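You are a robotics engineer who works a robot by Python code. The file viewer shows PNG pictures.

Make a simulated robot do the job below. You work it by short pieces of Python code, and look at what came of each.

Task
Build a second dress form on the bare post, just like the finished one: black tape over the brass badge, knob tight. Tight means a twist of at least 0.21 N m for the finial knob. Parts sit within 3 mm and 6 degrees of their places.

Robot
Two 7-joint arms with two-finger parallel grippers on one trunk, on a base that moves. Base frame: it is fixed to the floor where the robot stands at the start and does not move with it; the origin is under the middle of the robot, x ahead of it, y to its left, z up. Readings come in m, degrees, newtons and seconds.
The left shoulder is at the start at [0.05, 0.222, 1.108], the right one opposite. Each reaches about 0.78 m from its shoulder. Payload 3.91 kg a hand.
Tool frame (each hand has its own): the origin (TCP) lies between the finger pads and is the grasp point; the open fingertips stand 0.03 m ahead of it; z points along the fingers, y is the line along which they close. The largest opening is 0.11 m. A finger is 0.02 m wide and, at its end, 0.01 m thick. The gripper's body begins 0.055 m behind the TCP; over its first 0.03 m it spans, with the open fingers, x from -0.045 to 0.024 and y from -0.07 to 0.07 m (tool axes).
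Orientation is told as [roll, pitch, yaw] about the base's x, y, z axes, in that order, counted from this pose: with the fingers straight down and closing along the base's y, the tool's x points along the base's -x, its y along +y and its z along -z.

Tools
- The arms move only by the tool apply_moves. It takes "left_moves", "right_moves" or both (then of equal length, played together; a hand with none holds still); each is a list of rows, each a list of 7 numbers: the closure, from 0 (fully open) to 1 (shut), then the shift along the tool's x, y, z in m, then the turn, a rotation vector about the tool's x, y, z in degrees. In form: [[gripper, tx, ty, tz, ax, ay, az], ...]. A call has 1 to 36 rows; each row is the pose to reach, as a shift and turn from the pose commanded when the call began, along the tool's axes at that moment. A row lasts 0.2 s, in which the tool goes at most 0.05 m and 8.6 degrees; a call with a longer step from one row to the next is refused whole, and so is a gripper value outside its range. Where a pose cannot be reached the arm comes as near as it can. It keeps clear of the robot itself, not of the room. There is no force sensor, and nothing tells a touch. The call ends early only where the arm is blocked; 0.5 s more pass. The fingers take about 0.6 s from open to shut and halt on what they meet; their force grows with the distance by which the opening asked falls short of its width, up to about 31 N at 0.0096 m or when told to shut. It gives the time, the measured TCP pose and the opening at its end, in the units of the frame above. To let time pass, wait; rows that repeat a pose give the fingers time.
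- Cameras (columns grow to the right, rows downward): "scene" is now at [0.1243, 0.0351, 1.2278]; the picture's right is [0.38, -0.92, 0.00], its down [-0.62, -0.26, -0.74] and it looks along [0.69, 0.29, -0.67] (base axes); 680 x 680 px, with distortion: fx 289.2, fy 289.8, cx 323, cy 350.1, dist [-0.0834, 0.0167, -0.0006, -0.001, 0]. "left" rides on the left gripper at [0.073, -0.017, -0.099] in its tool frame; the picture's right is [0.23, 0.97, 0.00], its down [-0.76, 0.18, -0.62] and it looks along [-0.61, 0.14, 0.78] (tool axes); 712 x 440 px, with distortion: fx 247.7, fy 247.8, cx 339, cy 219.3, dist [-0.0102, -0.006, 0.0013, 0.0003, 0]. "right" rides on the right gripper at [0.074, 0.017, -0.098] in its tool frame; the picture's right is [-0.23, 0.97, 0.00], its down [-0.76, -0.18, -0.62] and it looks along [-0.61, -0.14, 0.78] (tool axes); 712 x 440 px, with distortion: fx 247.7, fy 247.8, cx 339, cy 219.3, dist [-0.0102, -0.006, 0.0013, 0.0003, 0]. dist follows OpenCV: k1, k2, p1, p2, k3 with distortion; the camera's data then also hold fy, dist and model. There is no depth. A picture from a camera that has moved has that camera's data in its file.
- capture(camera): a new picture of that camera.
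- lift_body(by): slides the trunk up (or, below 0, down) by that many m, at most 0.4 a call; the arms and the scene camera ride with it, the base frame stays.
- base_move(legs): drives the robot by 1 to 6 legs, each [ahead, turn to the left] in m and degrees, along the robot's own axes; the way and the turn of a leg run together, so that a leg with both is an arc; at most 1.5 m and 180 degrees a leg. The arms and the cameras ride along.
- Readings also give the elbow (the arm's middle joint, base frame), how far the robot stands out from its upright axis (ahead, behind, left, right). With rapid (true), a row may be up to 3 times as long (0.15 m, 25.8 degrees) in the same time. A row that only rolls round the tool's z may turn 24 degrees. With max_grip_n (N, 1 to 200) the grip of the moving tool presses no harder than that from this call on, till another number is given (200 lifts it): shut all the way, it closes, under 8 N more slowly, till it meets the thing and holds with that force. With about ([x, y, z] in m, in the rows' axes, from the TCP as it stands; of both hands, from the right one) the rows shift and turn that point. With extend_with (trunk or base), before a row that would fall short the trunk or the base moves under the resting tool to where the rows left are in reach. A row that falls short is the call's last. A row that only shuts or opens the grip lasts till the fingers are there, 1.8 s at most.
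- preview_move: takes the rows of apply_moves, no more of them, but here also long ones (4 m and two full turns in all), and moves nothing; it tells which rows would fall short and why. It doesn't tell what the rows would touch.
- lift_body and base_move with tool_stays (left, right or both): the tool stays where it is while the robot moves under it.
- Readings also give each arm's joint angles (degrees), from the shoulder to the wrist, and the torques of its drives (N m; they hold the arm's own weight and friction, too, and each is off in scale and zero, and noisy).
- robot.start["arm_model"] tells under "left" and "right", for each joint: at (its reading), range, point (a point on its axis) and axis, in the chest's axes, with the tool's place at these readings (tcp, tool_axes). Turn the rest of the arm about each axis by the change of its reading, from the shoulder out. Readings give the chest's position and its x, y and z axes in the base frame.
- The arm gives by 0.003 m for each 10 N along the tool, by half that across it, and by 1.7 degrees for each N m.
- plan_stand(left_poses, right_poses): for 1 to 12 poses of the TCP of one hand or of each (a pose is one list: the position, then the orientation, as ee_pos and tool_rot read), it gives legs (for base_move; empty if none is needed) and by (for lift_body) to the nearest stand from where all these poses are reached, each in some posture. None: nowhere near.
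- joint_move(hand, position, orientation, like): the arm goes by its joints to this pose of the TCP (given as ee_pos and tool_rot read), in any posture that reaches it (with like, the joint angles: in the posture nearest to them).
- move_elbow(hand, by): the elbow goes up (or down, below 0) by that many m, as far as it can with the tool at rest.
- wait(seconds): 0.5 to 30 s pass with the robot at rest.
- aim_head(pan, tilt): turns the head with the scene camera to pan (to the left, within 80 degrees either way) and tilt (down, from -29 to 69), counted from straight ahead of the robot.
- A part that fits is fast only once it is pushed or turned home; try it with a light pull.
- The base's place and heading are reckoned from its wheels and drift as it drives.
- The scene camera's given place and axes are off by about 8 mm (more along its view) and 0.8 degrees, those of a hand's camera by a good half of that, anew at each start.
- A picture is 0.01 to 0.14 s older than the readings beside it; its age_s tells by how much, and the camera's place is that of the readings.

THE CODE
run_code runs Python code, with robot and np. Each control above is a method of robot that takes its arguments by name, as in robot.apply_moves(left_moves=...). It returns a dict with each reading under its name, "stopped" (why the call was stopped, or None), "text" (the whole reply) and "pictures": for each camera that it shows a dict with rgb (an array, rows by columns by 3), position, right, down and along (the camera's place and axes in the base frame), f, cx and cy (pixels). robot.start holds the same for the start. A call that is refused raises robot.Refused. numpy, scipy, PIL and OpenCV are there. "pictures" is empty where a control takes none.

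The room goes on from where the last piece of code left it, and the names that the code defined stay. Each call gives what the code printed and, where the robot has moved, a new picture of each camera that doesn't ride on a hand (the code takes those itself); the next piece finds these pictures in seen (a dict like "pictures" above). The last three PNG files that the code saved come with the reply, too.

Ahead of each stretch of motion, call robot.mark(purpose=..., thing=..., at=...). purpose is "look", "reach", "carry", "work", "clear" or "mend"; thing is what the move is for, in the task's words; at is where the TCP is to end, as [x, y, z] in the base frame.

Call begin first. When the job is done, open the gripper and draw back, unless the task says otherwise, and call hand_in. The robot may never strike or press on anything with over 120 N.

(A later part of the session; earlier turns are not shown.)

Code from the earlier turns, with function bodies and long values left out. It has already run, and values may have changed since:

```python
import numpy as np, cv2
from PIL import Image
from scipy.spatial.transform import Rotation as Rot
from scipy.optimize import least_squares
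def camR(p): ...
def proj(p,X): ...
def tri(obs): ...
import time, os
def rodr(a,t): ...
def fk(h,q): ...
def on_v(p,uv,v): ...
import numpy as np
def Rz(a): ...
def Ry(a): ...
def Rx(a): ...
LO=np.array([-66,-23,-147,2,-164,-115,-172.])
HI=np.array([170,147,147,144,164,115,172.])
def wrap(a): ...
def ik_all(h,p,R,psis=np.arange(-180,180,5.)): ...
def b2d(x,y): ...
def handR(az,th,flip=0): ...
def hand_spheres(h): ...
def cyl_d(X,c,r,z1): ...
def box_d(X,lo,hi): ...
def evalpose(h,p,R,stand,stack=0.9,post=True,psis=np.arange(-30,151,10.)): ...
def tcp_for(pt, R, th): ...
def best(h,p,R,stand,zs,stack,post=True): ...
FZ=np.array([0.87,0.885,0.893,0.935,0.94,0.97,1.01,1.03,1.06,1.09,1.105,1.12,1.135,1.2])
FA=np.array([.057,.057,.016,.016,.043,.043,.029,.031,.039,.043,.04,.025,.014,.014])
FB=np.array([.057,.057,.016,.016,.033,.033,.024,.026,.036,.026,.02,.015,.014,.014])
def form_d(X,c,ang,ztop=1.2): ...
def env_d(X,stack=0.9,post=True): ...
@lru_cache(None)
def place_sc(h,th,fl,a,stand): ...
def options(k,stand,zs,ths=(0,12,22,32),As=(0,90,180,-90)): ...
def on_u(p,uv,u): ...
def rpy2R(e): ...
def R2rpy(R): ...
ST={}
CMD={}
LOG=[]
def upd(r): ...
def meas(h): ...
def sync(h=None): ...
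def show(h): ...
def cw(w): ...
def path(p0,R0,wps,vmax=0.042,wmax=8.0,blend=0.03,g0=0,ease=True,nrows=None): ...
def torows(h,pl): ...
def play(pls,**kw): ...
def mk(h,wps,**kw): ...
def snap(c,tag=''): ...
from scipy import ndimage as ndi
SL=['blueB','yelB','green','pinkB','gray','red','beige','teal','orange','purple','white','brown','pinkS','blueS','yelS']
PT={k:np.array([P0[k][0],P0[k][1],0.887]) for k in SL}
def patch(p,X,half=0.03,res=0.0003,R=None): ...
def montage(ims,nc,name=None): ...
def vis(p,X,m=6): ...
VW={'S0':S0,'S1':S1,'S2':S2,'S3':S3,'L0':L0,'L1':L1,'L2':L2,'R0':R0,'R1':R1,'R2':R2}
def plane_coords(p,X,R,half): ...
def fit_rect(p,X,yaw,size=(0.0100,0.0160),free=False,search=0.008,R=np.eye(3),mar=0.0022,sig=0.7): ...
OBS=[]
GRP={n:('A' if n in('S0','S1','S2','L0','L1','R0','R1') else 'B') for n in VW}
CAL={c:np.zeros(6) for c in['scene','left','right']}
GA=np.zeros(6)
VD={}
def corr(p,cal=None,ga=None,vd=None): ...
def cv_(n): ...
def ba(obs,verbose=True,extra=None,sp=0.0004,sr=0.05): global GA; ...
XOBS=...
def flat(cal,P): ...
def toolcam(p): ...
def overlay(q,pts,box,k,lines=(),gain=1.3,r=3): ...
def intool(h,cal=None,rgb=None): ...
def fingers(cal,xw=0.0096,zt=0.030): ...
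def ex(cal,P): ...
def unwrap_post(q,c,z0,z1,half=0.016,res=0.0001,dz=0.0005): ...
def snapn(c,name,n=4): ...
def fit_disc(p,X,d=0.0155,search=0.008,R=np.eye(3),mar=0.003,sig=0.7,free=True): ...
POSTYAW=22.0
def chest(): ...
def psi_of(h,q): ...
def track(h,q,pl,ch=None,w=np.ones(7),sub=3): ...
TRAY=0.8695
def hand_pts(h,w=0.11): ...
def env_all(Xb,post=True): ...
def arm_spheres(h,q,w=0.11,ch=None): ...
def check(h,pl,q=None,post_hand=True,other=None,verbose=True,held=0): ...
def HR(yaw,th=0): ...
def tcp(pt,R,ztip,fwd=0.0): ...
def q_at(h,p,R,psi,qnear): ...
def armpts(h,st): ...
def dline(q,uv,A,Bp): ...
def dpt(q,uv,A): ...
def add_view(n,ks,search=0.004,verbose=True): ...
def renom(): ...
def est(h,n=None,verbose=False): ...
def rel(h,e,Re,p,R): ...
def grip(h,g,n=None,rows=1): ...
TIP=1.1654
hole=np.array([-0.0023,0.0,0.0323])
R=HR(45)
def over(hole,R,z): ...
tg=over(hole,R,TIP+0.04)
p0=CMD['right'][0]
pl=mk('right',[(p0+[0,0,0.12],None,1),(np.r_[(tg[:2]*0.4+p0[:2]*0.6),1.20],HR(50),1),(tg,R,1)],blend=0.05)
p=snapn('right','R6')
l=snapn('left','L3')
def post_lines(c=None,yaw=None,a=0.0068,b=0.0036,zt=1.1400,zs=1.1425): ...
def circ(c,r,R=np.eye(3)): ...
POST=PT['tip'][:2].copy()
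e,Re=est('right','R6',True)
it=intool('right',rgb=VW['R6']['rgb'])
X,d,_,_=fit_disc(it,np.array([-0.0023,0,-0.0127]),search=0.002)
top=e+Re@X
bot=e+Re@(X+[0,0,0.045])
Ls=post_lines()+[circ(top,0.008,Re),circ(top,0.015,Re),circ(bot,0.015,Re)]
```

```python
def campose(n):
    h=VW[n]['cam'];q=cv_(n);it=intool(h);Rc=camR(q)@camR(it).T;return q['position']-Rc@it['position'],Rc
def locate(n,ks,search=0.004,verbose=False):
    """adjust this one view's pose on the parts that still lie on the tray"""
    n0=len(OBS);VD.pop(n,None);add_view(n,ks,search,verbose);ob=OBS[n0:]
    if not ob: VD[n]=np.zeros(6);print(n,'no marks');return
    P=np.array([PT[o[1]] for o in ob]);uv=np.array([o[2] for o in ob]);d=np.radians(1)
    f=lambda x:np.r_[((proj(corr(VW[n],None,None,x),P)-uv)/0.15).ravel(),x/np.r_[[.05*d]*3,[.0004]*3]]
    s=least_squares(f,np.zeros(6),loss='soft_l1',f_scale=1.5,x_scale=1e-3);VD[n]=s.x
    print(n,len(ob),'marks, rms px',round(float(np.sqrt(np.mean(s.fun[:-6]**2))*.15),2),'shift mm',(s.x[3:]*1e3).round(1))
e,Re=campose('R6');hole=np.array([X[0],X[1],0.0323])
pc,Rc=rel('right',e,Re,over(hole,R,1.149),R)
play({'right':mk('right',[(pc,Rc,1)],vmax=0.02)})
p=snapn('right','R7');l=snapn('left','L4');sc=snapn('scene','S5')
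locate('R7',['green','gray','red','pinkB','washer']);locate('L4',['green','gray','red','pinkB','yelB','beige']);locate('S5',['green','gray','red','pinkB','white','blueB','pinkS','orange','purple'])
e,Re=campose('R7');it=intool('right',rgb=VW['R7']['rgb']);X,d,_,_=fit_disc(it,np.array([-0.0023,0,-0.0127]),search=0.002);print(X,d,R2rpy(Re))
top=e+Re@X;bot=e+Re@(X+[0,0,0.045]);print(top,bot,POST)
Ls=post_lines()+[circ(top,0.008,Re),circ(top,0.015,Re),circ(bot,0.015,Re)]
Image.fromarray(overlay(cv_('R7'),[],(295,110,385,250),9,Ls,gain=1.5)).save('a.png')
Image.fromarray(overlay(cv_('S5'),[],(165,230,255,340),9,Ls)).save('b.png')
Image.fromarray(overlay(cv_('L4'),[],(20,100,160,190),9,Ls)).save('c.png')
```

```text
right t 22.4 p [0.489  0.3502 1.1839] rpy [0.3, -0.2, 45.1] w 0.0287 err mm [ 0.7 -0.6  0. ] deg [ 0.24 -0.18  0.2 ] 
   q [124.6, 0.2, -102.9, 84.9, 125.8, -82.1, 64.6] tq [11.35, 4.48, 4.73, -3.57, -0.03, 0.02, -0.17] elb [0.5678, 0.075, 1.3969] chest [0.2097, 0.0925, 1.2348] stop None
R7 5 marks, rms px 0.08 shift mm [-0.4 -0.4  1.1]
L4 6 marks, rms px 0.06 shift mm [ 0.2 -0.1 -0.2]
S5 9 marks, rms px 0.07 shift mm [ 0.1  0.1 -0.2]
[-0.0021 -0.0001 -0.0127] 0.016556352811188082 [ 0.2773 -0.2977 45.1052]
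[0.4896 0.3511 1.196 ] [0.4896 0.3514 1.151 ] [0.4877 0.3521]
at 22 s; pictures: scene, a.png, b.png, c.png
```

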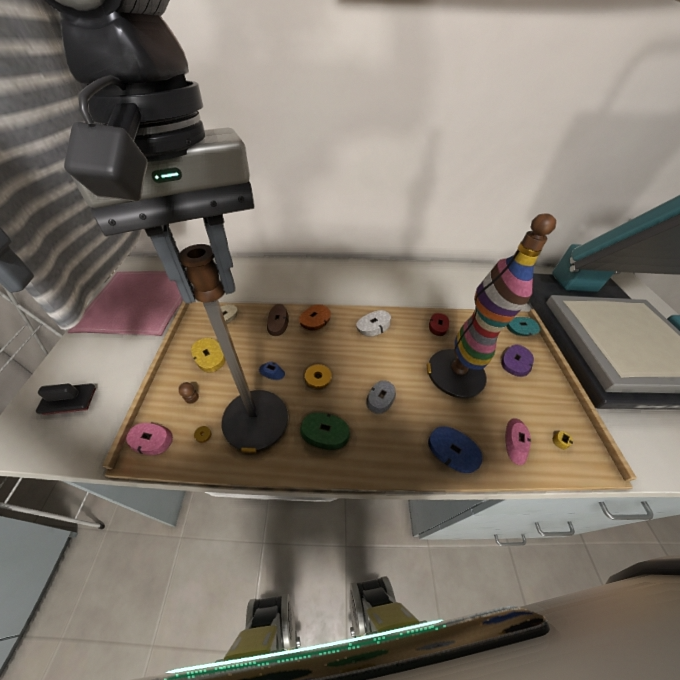

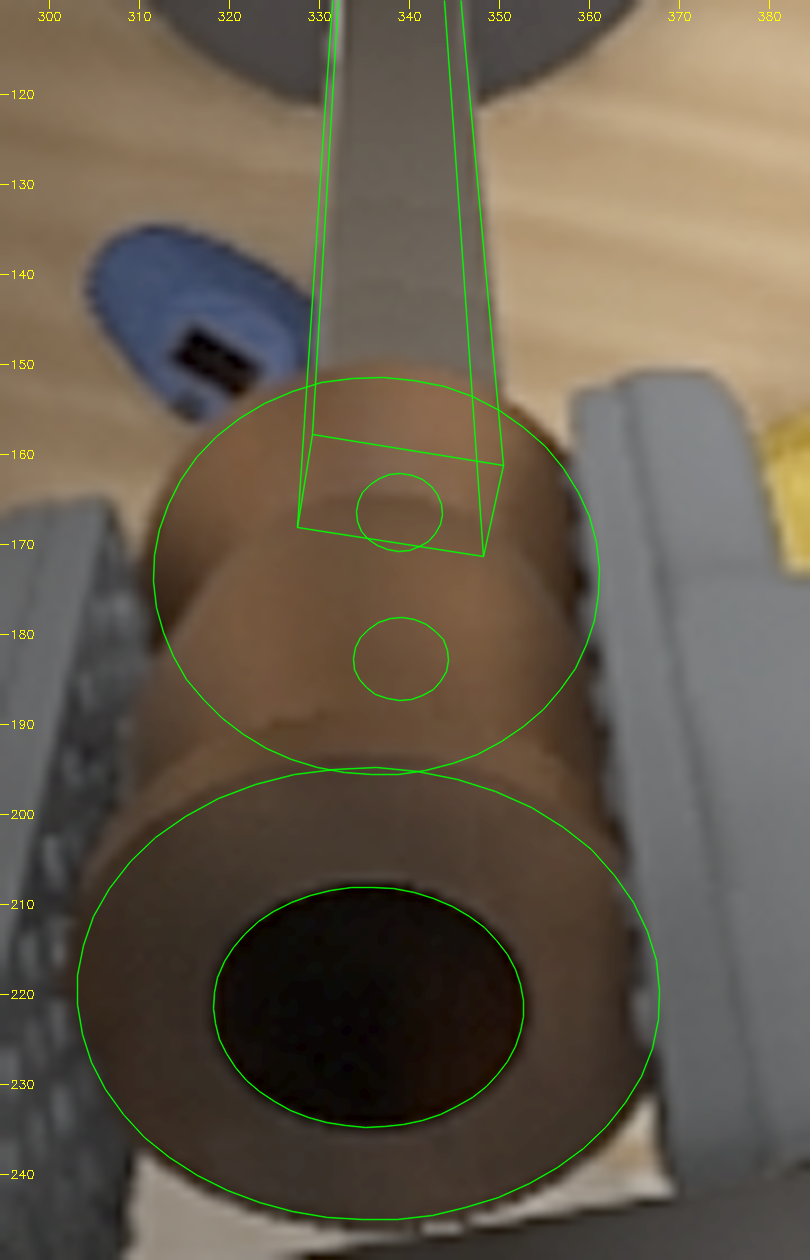

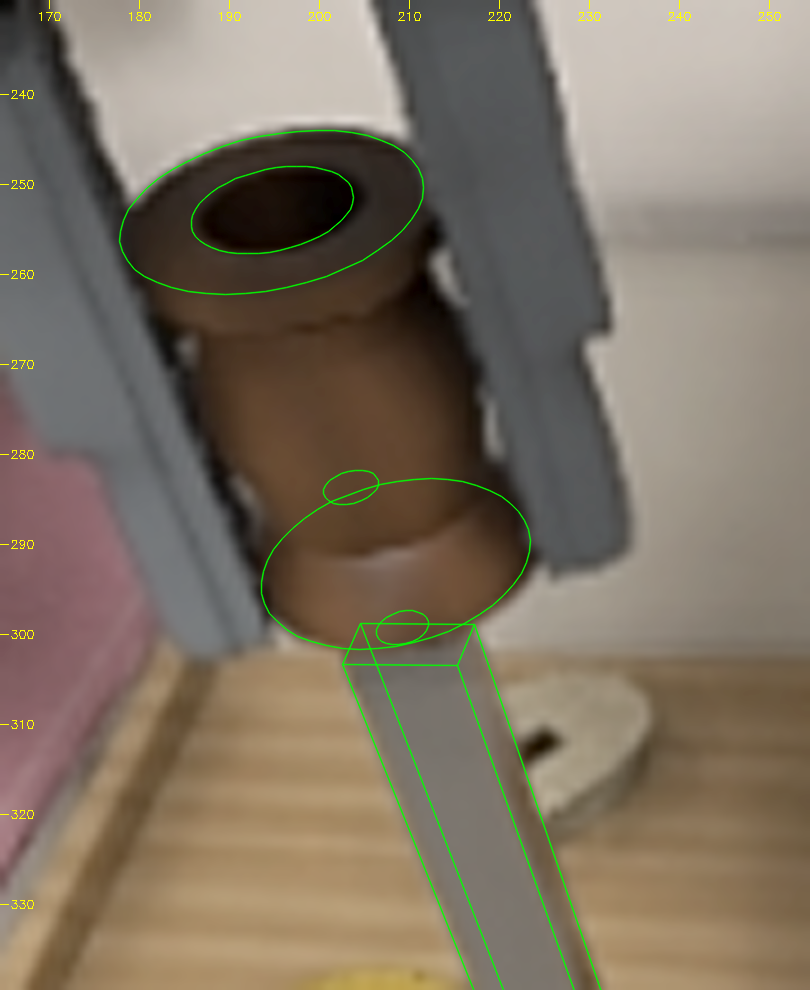

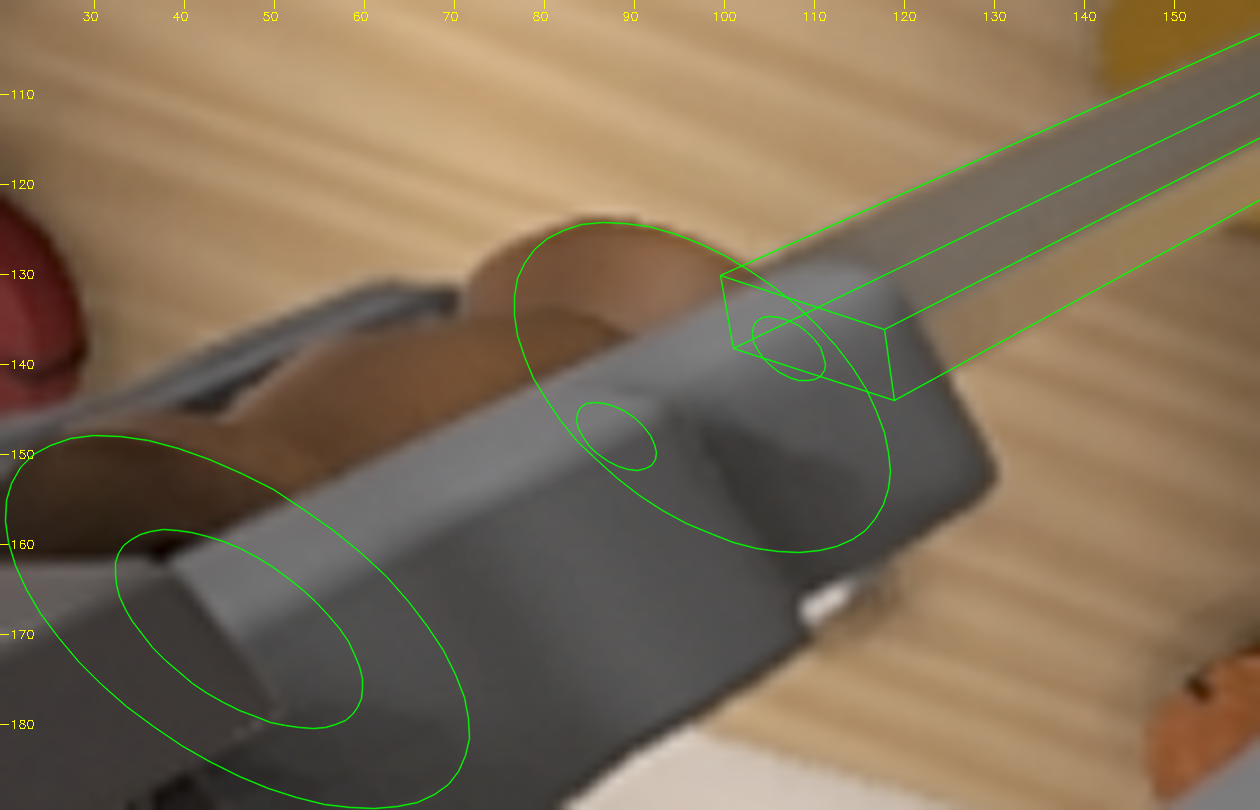

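```python
def post_edges(q,z0,z1,c=None):
    c=POST if c is None else c
    im,az=unwrap_post(q,c,z0,z1,0.014,0.0001,0.001);I=ndi.gaussian_filter(im.astype(float),(1,3,0));g=np.linalg.norm(np.gradient(I,axis=1),axis=2)
    dl=np.radians(az-POSTYAW);hw=0.0068*abs(np.cos(dl))+0.0036*abs(np.sin(dl));s=(np.arange(g.shape[1])-140)*0.0001;out=[]
    for sg in(-1,1):
        m=np.abs(s-sg*hw)<0.0025;idx=np.where(m)[0];pk=s[idx[np.argmax(g[:,idx],1)]];out.append(np.median(pk))
    d=np.array([np.sin(np.radians(az)),-np.cos(np.radians(az))])
    return (out[0]+out[1])/2,d,out[1]-out[0],2*hw   # true post = model + offset*d
for n,z in [('R6',(1.06,1.135)),('R7',(1.05,1.11)),('S5',(1.08,1.135)),('L4',(1.06,1.11))]: print(n,post_edges(cv_(n),*z))
pc=CMD['right'][0]+np.array([-0.00225,0.00105,-0.004])
play({'right':[(CMD['right'][0]+[-0.00225,0.00105,-0.001],CMD['right'][1],1),(pc,CMD['right'][1],1)]})
p=snapn('right','R8');l=snapn('left','L5');sc=snapn('scene','S6')
locate('R8',['green','gray','red','pinkB','washer']);locate('L5',['green','gray','red','pinkB','yelB','beige']);locate('S6',['green','gray','red','pinkB','white','blueB','pinkS','orange','purple'])
e,Re=campose('R8');it=intool('right',rgb=VW['R8']['rgb']);X,d,_,_=fit_disc(it,np.array([-0.0023,0,-0.0127]),search=0.002);print(X,d,R2rpy(Re))
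top=e+Re@X;bot=e+Re@(X+[0,0,0.045]);print(top,bot,POST,post_edges(cv_('R8'),1.05,1.105))
Ls=post_lines()+[circ(top,0.008,Re),circ(top,0.015,Re),circ(bot,0.015,Re)]
Image.fromarray(overlay(cv_('S6'),[],(165,230,255,340),9,Ls)).save('b.png')
Image.fromarray(overlay(cv_('L5'),[],(20,100,160,190),9,Ls)).save('c.png')
```

```text
R6 (np.float64(-0.0004499999999999999), array([ 0.4964, -0.8681]), np.float64(0.0145), np.float64(0.014447973487263973))
R7 (np.float64(-0.0009499999999999999), array([ 0.5366, -0.8438]), np.float64(0.014100000000000001), np.float64(0.014680432279063203))
S5 (np.float64(0.0001500000000000004), array([ 0.7694, -0.6388]), np.float64(0.0155), np.float64(0.015387926758951707))
L4 (np.float64(-0.00030000000000000035), array([-0.4273, -0.9041]), np.float64(0.015200000000000002), np.float64(0.014514468052849913))
right t 23.1 p [0.4863 0.3521 1.1802] rpy [0.3, -0.2, 45.1] w 0.0287 err mm [0.3 0.3 0.3] deg [ 0.24 -0.18  0.2 ] 
   q [124.3, -0.1, -102.9, 85.1, 125.6, -81.8, 65.1] tq [10.97, 3.72, 4.62, -3.52, -0.04, 0.03, -0.17] elb [0.569, 0.0745, 1.3994] chest [0.2097, 0.0924, 1.2348] stop None
R8 5 marks, rms px 0.07 shift mm [-0.2  0.  -0.5]
L5 6 marks, rms px 0.06 shift mm [ 0.2 -0.1 -0.2]
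S6 9 marks, rms px 0.07 shift mm [ 0.   0.1 -0.2]
[-0.0021 -0.0001 -0.0127] 0.01655856242868136 [ 0.2804 -0.3232 45.0621]
[0.4871 0.3517 1.193 ] [0.4871 0.352  1.148 ] [0.4877 0.3521] (np.float64(-0.0007499999999999998), array([ 0.5149, -0.8573]), np.float64(0.0145), np.float64(0.014558077904652982))
at 23 s; pictures: scene, b.png, c.png
```

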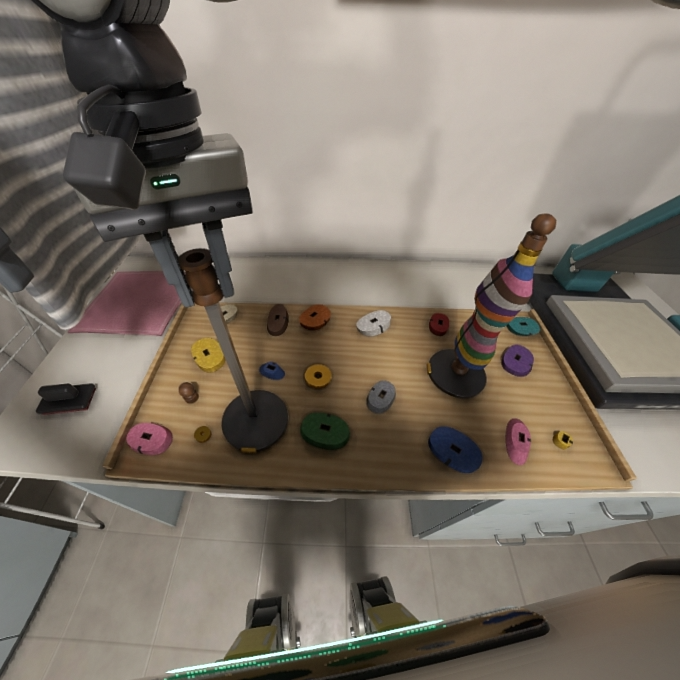

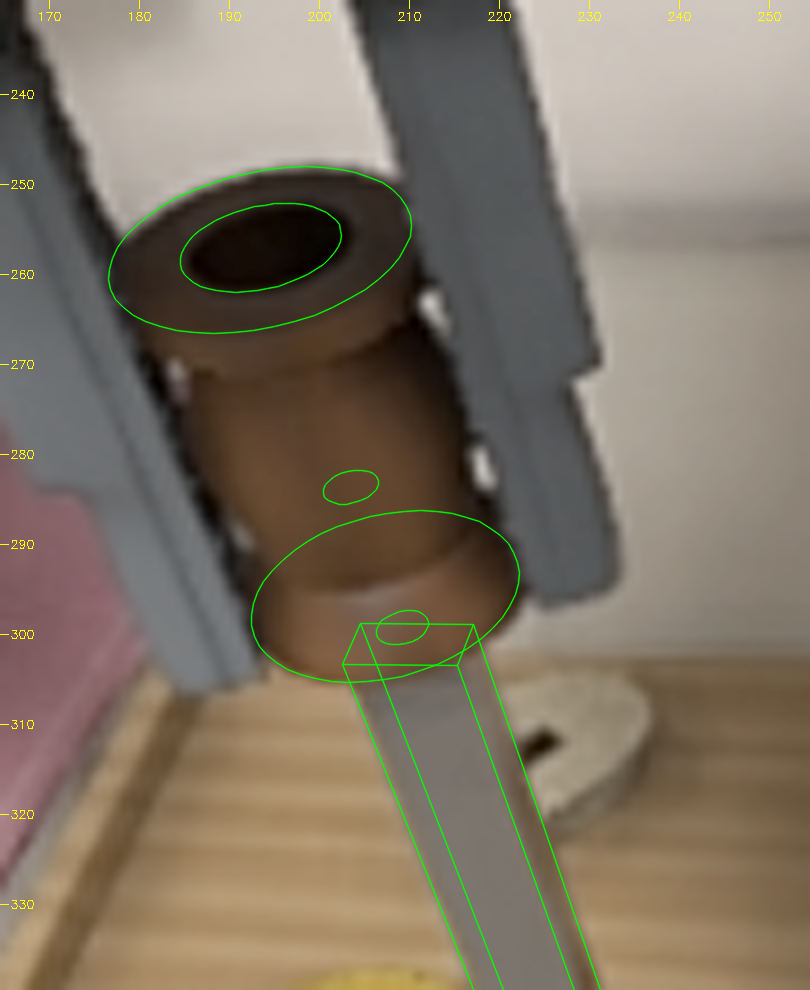

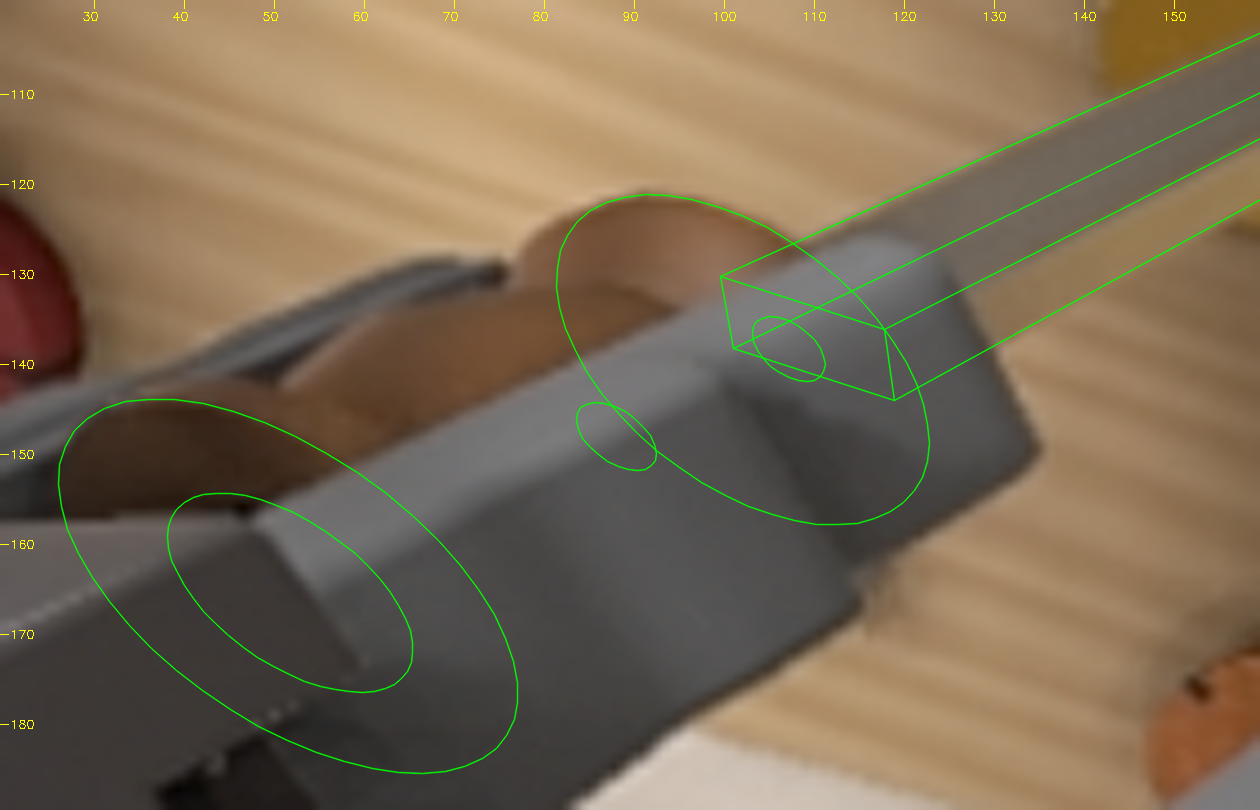

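```python
c0,Rc=CMD['right']
play({'right':[(c0+[0.0002,0.0006,-0.002],Rc,1),(c0+[0.0002,0.0006,-0.006],Rc,1),(c0+[0.0002,0.0006,-0.011],Rc,1),(c0+[0.0002,0.0006,-0.016],Rc,1)]})
p=snapn('right','R9',2);it=intool('right',rgb=p['rgb']);X2,d,_,_=fit_disc(it,X,search=0.003);print(X2,d,(X2-X)*1e3)
if np.linalg.norm(X2-X)<0.001:
    play({'right':mk('right',[(np.r_[CMD['right'][0][:2],1.120],Rc,1)],vmax=0.015)})
    p=snapn('right','R10',2)
Image.fromarray(p['rgb'][100:300,230:450]).resize((880,800),Image.LANCZOS).save('a.png')
```

```text
right t 24.5 p [0.4881 0.3515 1.1629] rpy [0.2, -0.2, 45.1] w 0.0287 err mm [ 1.9 -0.9 -1. ] deg [ 0.17 -0.25  0.2 ] 
   q [123.8, -0.6, -105.0, 86.0, 125.4, -79.3, 65.0] tq [11.05, 3.33, 5.05, -4.2, -0.05, 0.32, -0.16] elb [0.5687, 0.0793, 1.3919] chest [0.2113, 0.0922, 1.2323] stop None
[-0.0021  0.     -0.0127] 0.016441069119783925 [-0.0761  0.0811  0.    ]
right t 25.8 p [0.4877 0.3526 1.119 ] rpy [0.2, -0.2, 45.1] w 0.0287 err mm [ 1.5  0.2 -1. ] deg [ 0.17 -0.25  0.2 ] 
   q [120.0, -0.9, -107.7, 89.1, 121.4, -74.5, 67.3] tq [11.59, 3.67, 4.66, -3.47, -0.12, -0.07, -0.16] elb [0.5788, 0.0861, 1.3756] chest [0.2112, 0.0926, 1.2323] stop None
at 26 s; pictures: scene, a.png
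```

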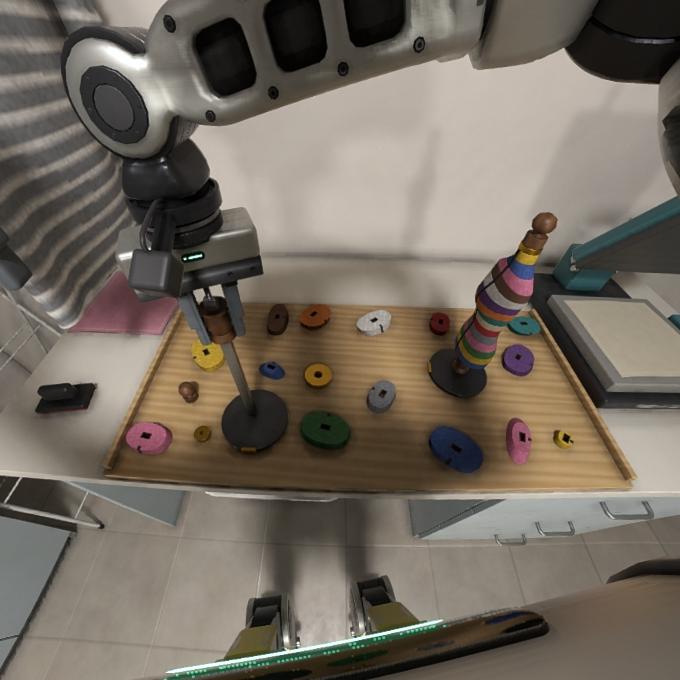

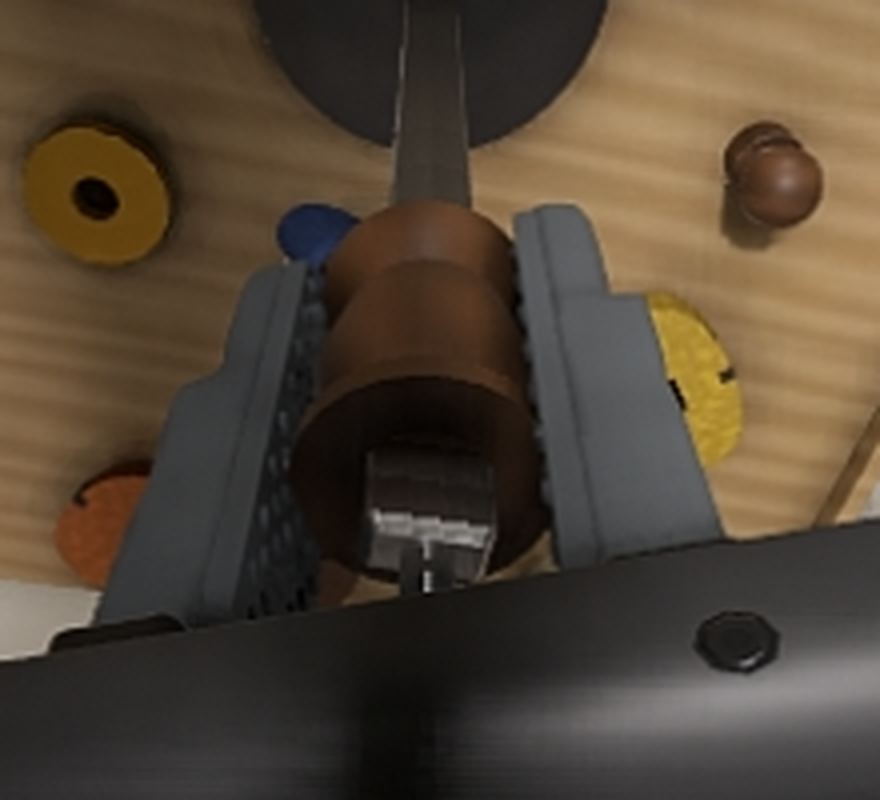

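```python
robot.mark(purpose="clear",thing="wooden spool",at=CMD['right'][0].tolist())
grip('right',cw(0.055))
p=snapn('right','R11');sc=snapn('scene','S7');l=snapn('left','L6')
im,_=unwrap_post(cv_('S7'),POST,0.85,1.18,0.06,0.0004,0.0004);im2,_=unwrap_post(cv_('L6'),POST,0.85,1.18,0.06,0.0004,0.0004)
Image.fromarray(np.hstack([im,im2])).save('b.png')
Image.fromarray(p['rgb'][50:270,230:450]).resize((880,880),Image.LANCZOS).save('a.png')
```

```text
right t 26.5 p [0.488  0.3522 1.1193] rpy [0.2, -0.2, 45.1] w 0.0555 err mm [ 1.8 -0.2 -0.7] deg [ 0.17 -0.25  0.2 ] 
   q [120.0, -0.8, -107.7, 89.1, 121.4, -74.5, 67.3] tq [11.15, 3.12, 4.74, -3.56, -0.02, 0.0, -0.17] elb [0.5796, 0.0849, 1.3767] chest [0.2113, 0.0925, 1.2323] stop None
at 27 s; pictures: scene, b.png, a.png
```

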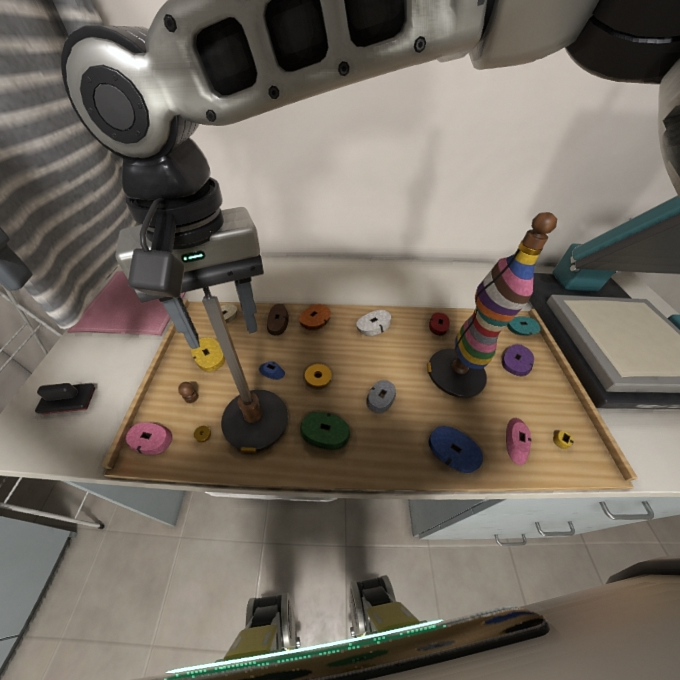

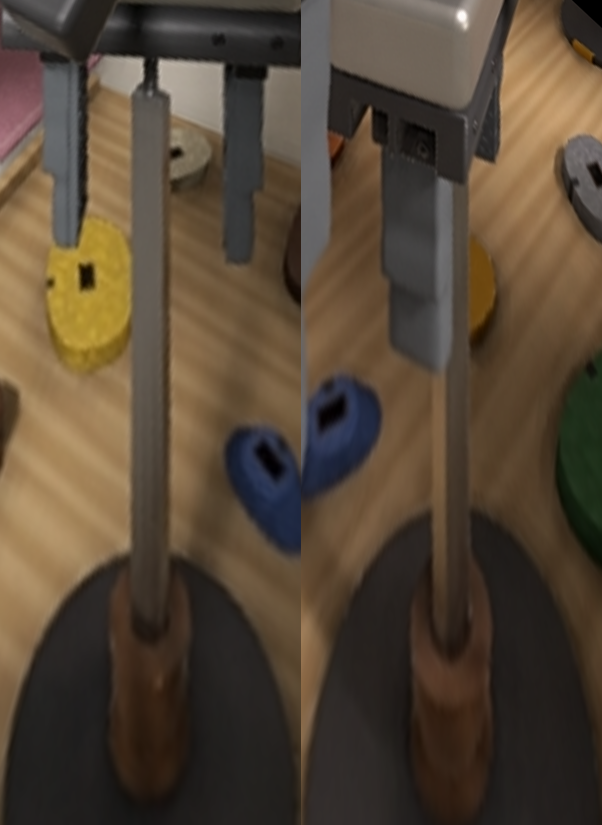

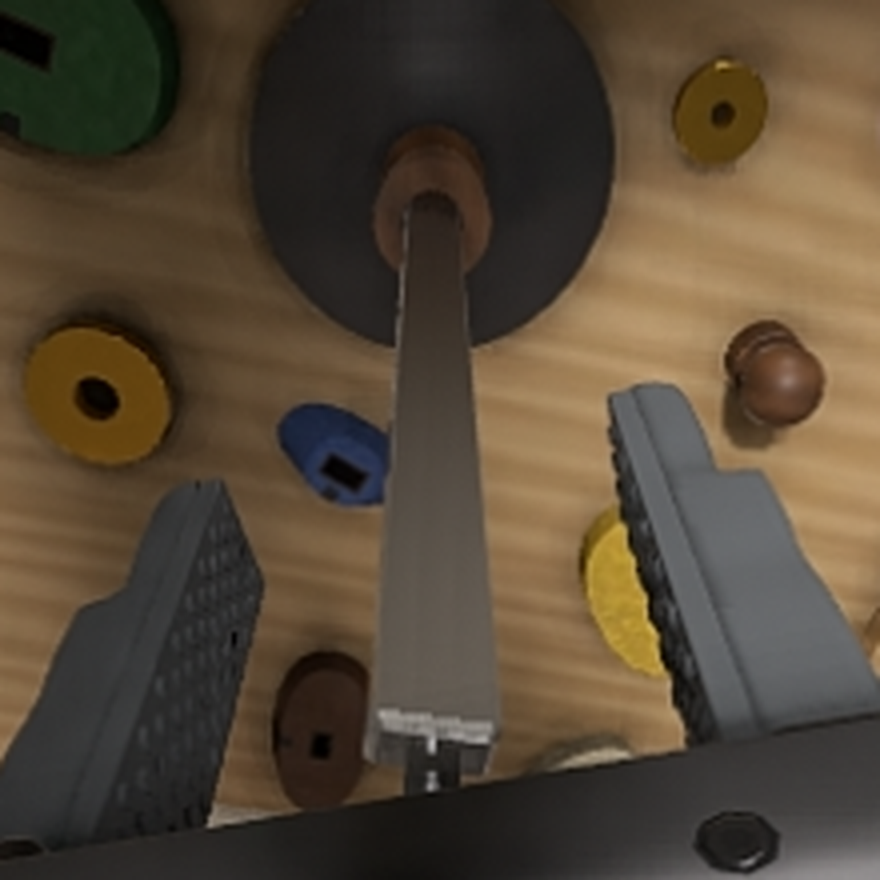

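```python
def track(h,q,pl,ch=None,sub=2,kb=1.0):
    c,C=chest() if ch is None else ch;q=np.array(q,float);out=[];pprev,Rprev,_,_=fk(h,q)
    for p,R,*_ in pl:
        pt=C.T@(p-c);Rt=C.T@R;rv=Rot.from_matrix(Rt@Rprev.T).as_rotvec()
        for s in range(1,sub+1):
            pp=pprev+(pt-pprev)*s/sub;RR=Rot.from_rotvec(rv*s/sub).as_matrix()@Rprev
            Q,E,W,PS=ik_all(h,pp,RR,psi_of(h,q)+np.arange(-25,25.1,0.5))
            if len(Q)==0: out.append(None);return out
            m=np.minimum(Q-LO,HI-Q);pen=(np.maximum(0,MARG-m)**2).sum(1)*kb
            i=np.argmin(((Q-q)**2).sum(1)+pen)
            if np.abs(Q[i]-q).max()>40: out.append(None);return out
            q=Q[i]
        pprev,Rprev=pt,Rt;out.append((q.copy(),PS[i],C@E[i]+c,C@W+c))
    return out
MARG=(HI-LO)*0.085
def form_d(X,c,ang,ztop=1.2):
    dx=X[...,0]-c[0];dy=X[...,1]-c[1];r=np.hypot(dx,dy);t=np.arctan2(dy,dx)-np.radians(ang);ct=np.cos(t);st=np.sin(t)
    b_=np.hypot(r,X[...,2]-1.181)-0.0135 if ztop>1.19 else np.full(r.shape,9.)
    zt=min(ztop,1.167)
    for z in np.r_[np.arange(0.885,zt,0.014),zt]:
        rr=np.hypot(np.interp(z,FZ,FA)*ct,np.interp(z,FZ,FB)*st)
        b_=np.minimum(b_,np.hypot(np.maximum(r-rr,0),np.maximum(np.abs(X[...,2]-z+0.007)-0.007,0)))
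    return b_
for i in range(1,len(LOG)):
    if LOG[i][0]=='right' and LOG[i-1][0]=='right' and np.linalg.norm(LOG[i][2]-LOG[i-1][2])>0.04:
        o=track('right',LOG[i-1][6],path(LOG[i-1][2],LOG[i-1][3],[(LOG[i][2],LOG[i][3],0)]));print(round(o[-1][1],1),round(psi_of('right',LOG[i][6]),1))
locate('R11',['green','gray','red','washer','blueS','brown','pinkB'])
print(post_edges(cv_('R11'),1.06,1.135))
q=cv_('R11');im=np.ascontiguousarray((255*(patch(q,np.r_[POST,1.141],0.015,0.00004,Rz(22))/255.)**0.7).astype(np.uint8));cv2.rectangle(im,(375-175,375-88),(375+175,375+88),(0,255,0),1);Image.fromarray(im).save('a.png')
ON=set(SL)|{'washer'}
for yaw in (30,45,60):
    R=HR(yaw);pk=tcp(PT['washer'],R,TRAY+0.0015);c0=CMD['right'][0]
    pl=mk('right',[(c0+[0,0,0.105],None,None),(np.r_[pk[:2],1.20],R,cw(0.075)),(pk,R,cw(0.075))]);check('right',pl)
```

```text
62.6 61.8
59.5 56.1
56.1 57.4
56.2 56.7
R11 7 marks, rms px 0.09 shift mm [ 0.5 -0.   0.2]
(np.float64(-0.0006999999999999997), array([ 0.5196, -0.8544]), np.float64(0.0148), np.float64(0.01458538169172348))
right 15 rows; end q [  94.   12. -124.   86.   98.  -57.   72.] psi 61 jm [ 43.  22.  22.  52.  35.  28. 100.] {'form/arm': (36, 14), 'other': (44, 2), 'post/hand': (28, 4)}
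right 15 rows; end q [  94.   12. -124.   86.   97.  -58.   57.] psi 62 jm [ 43.  22.  23.  52.  35.  27. 105.] {'form/arm': (35, 14), 'other': (44, 2), 'post/hand': (26, 4)}
right 15 rows; end q [  91.   14. -119.   86.   94.  -61.   42.] psi 67 jm [ 43.  22.  28.  52.  35.  26. 105.] {'form/arm': (24, 14), 'other': (44, 2), 'post/hand': (24, 4)}
at 27 s; pictures: a.png
```

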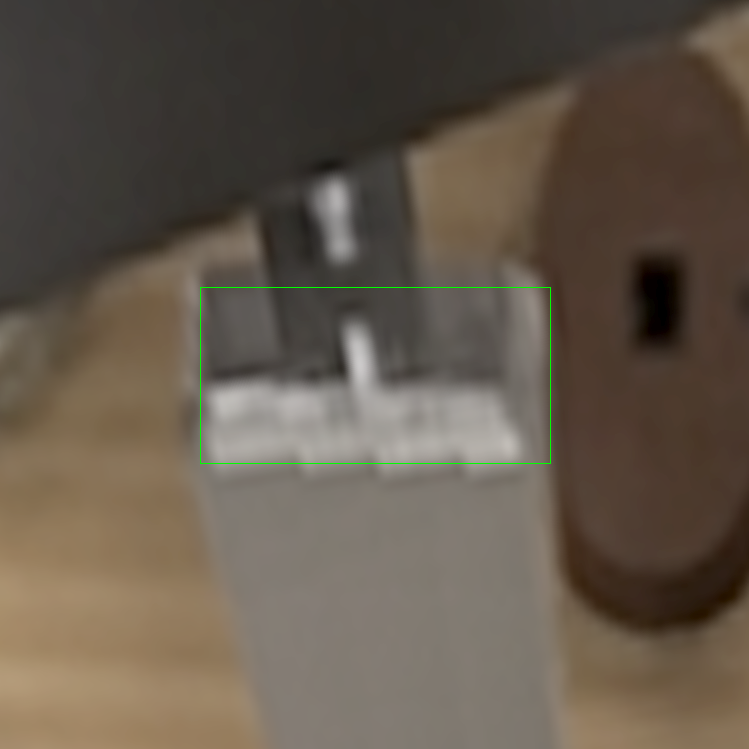

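```python
LOBS=[]
def add_post(n,z0,z1):
    q=cv_(n);o,d,w,we=post_edges(q,z0,z1);zm=(z0+z1)/2;X=np.r_[POST+o*d,zm];uv=proj(q,[X,X+[0,0,0.01]]);t=uv[1]-uv[0];t/=np.linalg.norm(t)
    if abs(w-we)<0.0012: LOBS.append((n,zm,uv[0],np.array([-t[1],t[0]])))
    return round(o*1e3,2),round((w-we)*1e3,2)
for n,zs in [('S0',[(1.08,1.135),(0.97,1.05)]),('S3',[(1.08,1.135),(0.97,1.05)]),('L0',[(1.05,1.12),(0.96,1.0)]),('L2',[(1.08,1.135),(0.97,1.03)]),('L3',[(1.08,1.135)]),('R1',[(1.08,1.135),(0.96,1.02)]),('R6',[(1.06,1.135)]),('R7',[(1.05,1.11)]),('R11',[(1.08,1.135),(1.0,1.06)])]:
    print(n,[add_post(n,*z) for z in zs])
def ba(obs,verbose=True,sp=0.0004,sr=0.05):
    global GA,POST
    ns=sorted({o[0] for o in obs});ks=sorted({o[1] for o in obs});cams=['scene','left','right']
    x0=np.r_[np.concatenate([CAL[c] for c in cams]),GA,np.concatenate([VD.get(n,np.zeros(6)) for n in ns]),np.concatenate([PT[k] for k in ks])]
    byv={n:[o for o in obs if o[0]==n] for n in ns};d=np.radians(1);it=ks.index('tip')
    idx={n:[ks.index(o[1]) for o in byv[n]] for n in ns};uv={n:np.array([o[2] for o in byv[n]]) for n in ns}
    def un(x): return dict(zip(cams,x[:18].reshape(3,6))),x[18:24],x[24:24+6*len(ns)].reshape(-1,6),x[24+6*len(ns):].reshape(-1,3)
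    RS={n:camR(VW[n]) for n in ns}
    def f(x,parts=False):
        cal,ga,vd,P=un(x);r=[]
        for i,n in enumerate(ns):
            q=corr(VW[n],cal[VW[n]['cam']],ga if GRP[n]=='A' else None,vd[i]);rr=((proj(q,P[idx[n]])-uv[n])/0.15).ravel()
            r.append(np.r_[rr,[(proj(q,np.r_[P[it][:2],o[1]])[0]-o[2])@o[3]/0.2 for o in LOBS if o[0]==n]])
        if parts: return r
        r.append(cal['scene']/np.r_[[.5*d]*3,.005,.005,.008])
        for c in cams[1:]: r.append(cal[c]/np.r_[[.3*d]*3,.003,.003,.004])
        r.append(ga/np.r_[.1*d,.1*d,1*d,.01,.01,.001]);r.append((vd/np.r_[[sr*d]*3,[sp]*3]).ravel());r.append(ex(cal,dict(zip(ks,P))))
        return np.concatenate(r)
    s=least_squares(f,x0,loss='soft_l1',f_scale=2,x_scale=1e-3,max_nfev=8);cal,ga,vd,P=un(s.x)
    CAL.update(cal);GA=ga;VD.update(dict(zip(ns,vd)));PT.update(dict(zip(ks,P)));POST=PT['tip'][:2].copy()
    if verbose:
        for c in cams: print(c,'rot',np.degrees(cal[c][:3]).round(2),'t mm',(cal[c][3:]*1e3).round(1))
        print({n:round(float(np.sqrt(np.mean(r**2))*0.15),2) for n,r in zip(ns,f(s.x,True))},'tip',PT['tip'],'top',np.mean([PT[k][2] for k in SL]),'fing',fingers(CAL).round(1))
USE={'S0','S1','S2','S3','L0','L1','L2','L3','R0','R1','R2','R3','R4','R6','R7','R11'}
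def reba(v=True): renom();ba([o for o in OBS+XOBS if o[0] in USE],v)
t0=time.time();reba();print(time.time()-t0,post_edges(cv_('R11'),1.06,1.135),PT['washer'])
R=HR(35);pk=tcp(PT['washer'],R,TRAY+0.0015);c0=CMD['right'][0]
robot.mark(purpose="reach",thing="brass washer",at=pk.tolist())
pl=mk('right',[(c0+[0,0,0.105],None,None),(np.r_[pk[:2],1.20],R,cw(0.075)),(pk+[0,0,0.045],R,cw(0.075))]);res=check('right',pl)
play({'right':pl});p=snapn('right','R12');Image.fromarray(p['rgb']).resize((1424,880),Image.LANCZOS).save('a.png')
```

```text
S0 [(np.float64(-0.35), np.float64(-0.28)), (np.float64(-0.35), np.float64(-0.28))]
S3 [(np.float64(0.15), np.float64(0.11)), (np.float64(-0.05), np.float64(0.11))]
L0 [(np.float64(-0.45), np.float64(0.15)), (np.float64(0.15), np.float64(-0.65))]
L2 [(np.float64(-0.4), np.float64(0.29)), (np.float64(-0.3), np.float64(-0.11))]
L3 [(np.float64(-0.4), np.float64(0.09))]
R1 [(np.float64(-0.15), np.float64(0.23)), (np.float64(0.0), np.float64(0.13))]
R6 [(np.float64(-0.45), np.float64(0.05))]
R7 [(np.float64(-0.95), np.float64(-0.58))]
R11 [(np.float64(-0.7), np.float64(0.41)), (np.float64(-0.9), np.float64(-0.39))]
scene rot [-0.18  0.33 -0.26] t mm [-6.3 -1.3  6.4]
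left rot [ 0.24 -0.28  0.09] t mm [2.3 4.1 6. ]
right rot [-0.28 -0.03 -0.01] t mm [ 2.3  5.4 -0.7]
{'L0': 0.1, 'L1': 0.09, 'L2': 0.08, 'L3': 0.04, 'R0': 0.07, 'R1': 0.06, 'R11': 0.1, 'R2': 0.07, 'R3': 0.07, 'R4': 0.03, 'R6': 0.06, 'R7': 0.11, 'S0': 0.07, 'S1': 0.07, 'S2': 0.04, 'S3': 0.08} tip [0.488  0.3529 1.1626] top 0.8837748881382174 fing [-0.1 -0.1  0.1  0.6 -0.6 -1.2 -0.7  0.8  1.1 -0.2  1.1  0.3 -0.5  0.4 -0.4  0.5]
7.50738000869751 (np.float64(-5.000000000000013e-05), array([ 0.5286, -0.8489]), np.float64(0.0149), np.float64(0.014636440879124702)) [0.6151 0.2881 0.8778]
right 14 rows; end q [ 101.   13. -123.   89.  103.  -60.   66.] psi 60 jm [ 43.  22.  24.  52.  35.  28. 105.] {'form/arm': (57, 13), 'other': (44, 2), 'post/hand': (27, 4)}
right t 29.9 p [0.6149 0.286  0.9462] rpy [0.0, -0.2, 35.2] w 0.0753 err mm [-0.2 -2.1  0.2] deg [ 0.12 -0.16  0.2 ] 
   q [101.5, 13.0, -124.3, 89.6, 103.1, -59.1, 65.8] tq [13.89, 1.28, 5.01, -1.42, -0.04, 0.02, -0.14] elb [0.6419, 0.0369, 1.2805] chest [0.2096, 0.092, 1.2328] stop None
at 30 s; pictures: scene, a.png
```

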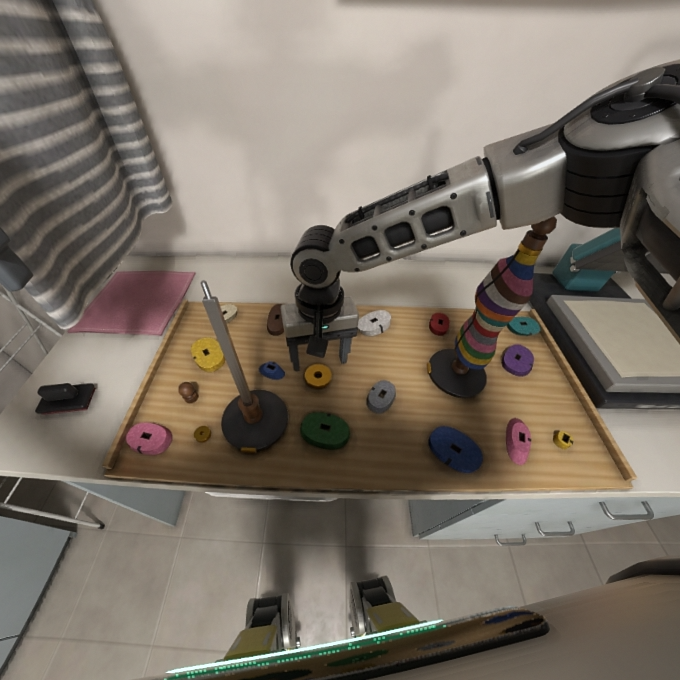

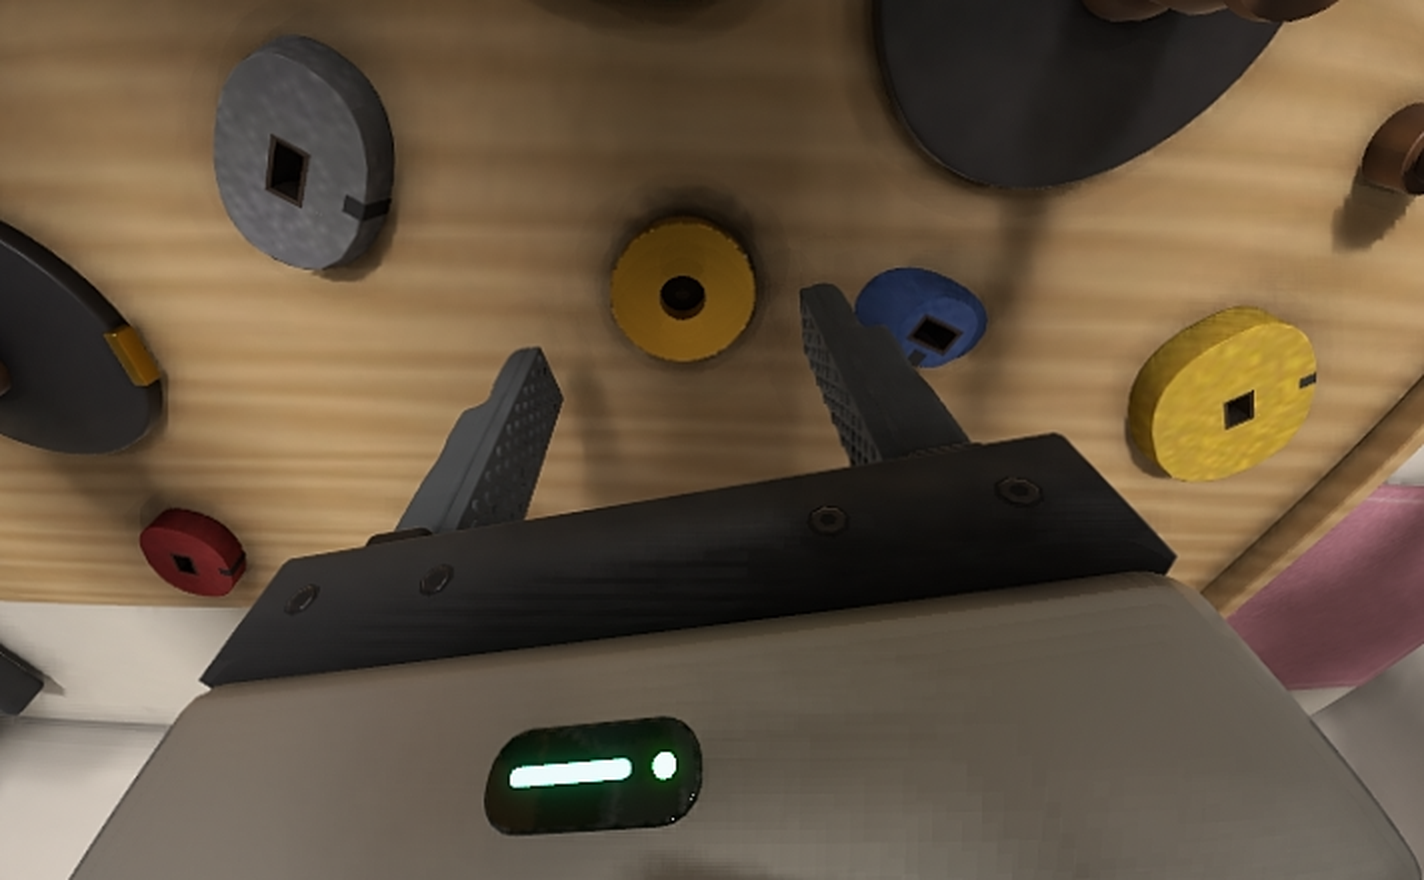

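```python
locate('R12',['gray','red','blueS','yelB'],verbose=True)
def hp(im): g=im.astype(float).mean(2);return ndi.gaussian_filter(g,2)-ndi.gaussian_filter(g,12)
for c in [(0.70,0.17),(0.635,0.225),(0.665,0.30)]:
  for a,b in [('R12','R2'),('R12','R3'),('R12','S3'),('R3','R0')]:
    zs=np.arange(0.863,0.877,0.0005);sc=[]
    for z in zs:
        A=hp(patch(cv_(a),np.r_[c,z],0.018,0.0004));Bq=hp(patch(cv_(b),np.r_[c,z],0.018,0.0004));sc.append(np.corrcoef(A.ravel(),Bq.ravel())[0,1])
    print(c,a,b,round(zs[np.argmax(sc)],4),round(max(sc),2),round(min(sc),2))
def fit_edge(q,X,r0,R=np.eye(3),angs=np.arange(0,360,6),dr=0.003,fix=False):
    """circle fit on the strongest colour edge along radial lines"""
    X=np.array(X,float);r=r0
    for it in range(3):
        s=np.arange(-dr,dr,0.0001);P=[]
        for a in np.radians(angs):
            u=np.array([np.cos(a),np.sin(a),0]);uv=proj(q,X+((r+s)[:,None]*u)@R.T).astype(np.float32)
            I=cv2.remap(q['rgb'],uv[None,:,0],uv[None,:,1],cv2.INTER_CUBIC)[0].astype(float);g=np.linalg.norm(ndi.gaussian_filter1d(I,4,axis=0,order=1),axis=1);P.append(u[:2]*(r+s[np.argmax(g)]))
        P=np.array(P);o=least_squares(lambda z:(np.linalg.norm(P*1e3-z[:2],axis=1)-(r0*1e3 if fix else z[2])),[0,0,r*1e3],loss='cauchy',f_scale=0.2)
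        X=X+R@np.r_[o.x[:2]*1e-3,0];r=r0 if fix else o.x[2]*1e-3;dr=min(dr,0.0015)
    return X,r,float(np.median(abs(o.fun)))
o=[]
for n in ['R12','R4','R3','R11','R7']:
    q=cv_(n);az=np.degrees(np.arctan2(*(PT['washer']-q['position'])[1::-1]));X,r,e=fit_edge(q,PT['washer'],0.025,angs=az+np.arange(-100,101,5));print(n,X,r,e);o.append((q,proj(q,X)[0]))
print(tri(o))
```

```text
R12 gray [ 0.  -0.1  0. ] 79.7 [0.0096 0.0165] 78 0.15
R12 red [ 1.7 -0.8  0. ] 92.5 [0.0096 0.0165] 72 0.06
R12 blueS [-0.2  1.2  0. ] -1.6 [0.0096 0.0165] 72 0.11
R12 yelB [-0.2  2.6  0. ] 148.4 [0.0096 0.0165] 161 0.13
R12 4 marks, rms px 0.09 shift mm [ 0.5 -0.4 -1.1]
(0.7, 0.17) R12 R2 0.8705 0.99 0.56
(0.7, 0.17) R12 R3 0.8705 1.0 0.38
(0.7, 0.17) R12 S3 0.8715 0.99 0.84
(0.7, 0.17) R3 R0 0.87 0.95 -0.49
(0.635, 0.225) R12 R2 0.87 0.96 0.86
(0.635, 0.225) R12 R3 0.8705 0.96 0.53
(0.635, 0.225) R12 S3 0.8705 0.95 0.58
(0.635, 0.225) R3 R0 0.8655 0.1 -0.01
(0.665, 0.3) R12 R2 0.8705 0.92 0.33
(0.665, 0.3) R12 R3 0.8675 0.56 0.17
(0.665, 0.3) R12 S3 0.8715 0.95 0.34
(0.665, 0.3) R3 R0 0.863 0.1 -0.01
R12 [0.6151 0.2878 0.8778] 0.025955259856085322 0.1759094716630898
R4 [0.615  0.2881 0.8778] 0.025852350611310648 0.10162640593520678
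R3 [0.6152 0.2879 0.8778] 0.025853169347458575 0.10282485716426493
R11 [0.6157 0.2881 0.8778] 0.0255519372038196 0.2494666199809501
R7 [0.6151 0.288  0.8778] 0.025815801899587015 0.16489809478296635
(array([0.6152, 0.288 , 0.878 ]), [array([0.2, 0.2]), array([-0.2,  0.2]), array([0.1, 0.1]), array([-0. , -0.3]), array([-0.1,  0. ])])
at 30 s; pictures: none, as the robot has not moved
```

```python
TRAY=0.8705;TIP=PT['tip'][2]+0.003;PT['washer']=np.array([0.6152,0.288,0.878]);ON=set(SL)
e,Re=campose('R12');pk=tcp(PT['washer'],R,TRAY+0.0012);pc,Rc=rel('right',e,Re,pk,R)
pl=mk('right',[(pc,Rc,cw(0.068))],vmax=0.02);check('right',pl);play({'right':pl})
grip('right',1,12)
p=snapn('right','R13');locate('R13',['gray','blueS','yelB']);e,Re=campose('R13');print(e,R2rpy(Re))
q=cv_('R13');X,r,er=fit_edge(q,PT['washer'],0.0258,angs=np.r_[35+np.arange(-50,51,4),215+np.arange(-10,11,4)],fix=True);X2,r2,er2=fit_edge(q,PT['washer'],0.008,angs=np.arange(0,360,8),dr=0.002);print(X,er,X2,r2,er2)
HOLE=Re.T@(X2-e);UPV=Re.T@[0,0,1];print(HOLE,UPV)
Image.fromarray(overlay(q,[],(280,110,400,220),8,[circ(X,0.0258),circ(X2,r2)])).save('a.png')
```

```text
right 4 rows; end q [  93.   12. -123.   84.   98.  -59.   66.] psi 63 jm [ 70.  35.  23.  56.  62.  56. 106.] {'form/arm': (35, 3), 'post/hand': (39, 2)}
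right t 31.3 p [0.6164 0.29   0.9023] rpy [0.1, 0.1, 35.0] w 0.0693 err mm [ 2.  -1.1  0.6] deg [ 0.12 -0.06  0.13] 
   q [96.3, 10.2, -126.9, 84.7, 101.4, -55.4, 65.3] tq [13.32, 1.05, 3.97, -1.27, -0.03, -0.07, -0.14] elb [0.6429, 0.0516, 1.2513] chest [0.2098, 0.0918, 1.2313] stop None
right t 32.7 p [0.6164 0.2898 0.9023] rpy [0.1, 0.0, 35.0] w 0.05 err mm [ 2.  -1.3  0.6] deg [ 0.17 -0.14  0.13] 
   q [96.4, 10.3, -126.9, 84.9, 101.3, -55.4, 65.4] tq [13.82, 1.68, 4.56, -1.21, -0.05, 0.0, -0.14] elb [0.64, 0.0522, 1.2522] chest [0.2101, 0.0919, 1.2313] stop None
R13 3 marks, rms px 0.1 shift mm [-0.2 -0.1 -0.2]
[0.6158 0.289  0.9015] [ 0.0367  0.0144 35.0797]
[0.6149 0.2882 0.878 ] 0.10114500884553834 [0.6153 0.2882 0.878 ] 0.008304765475866139 0.08881155846526312
[ 0.0009 -0.0003  0.0235] [ 0.0003  0.0006 -1.    ]
at 33 s; pictures: scene, a.png
```

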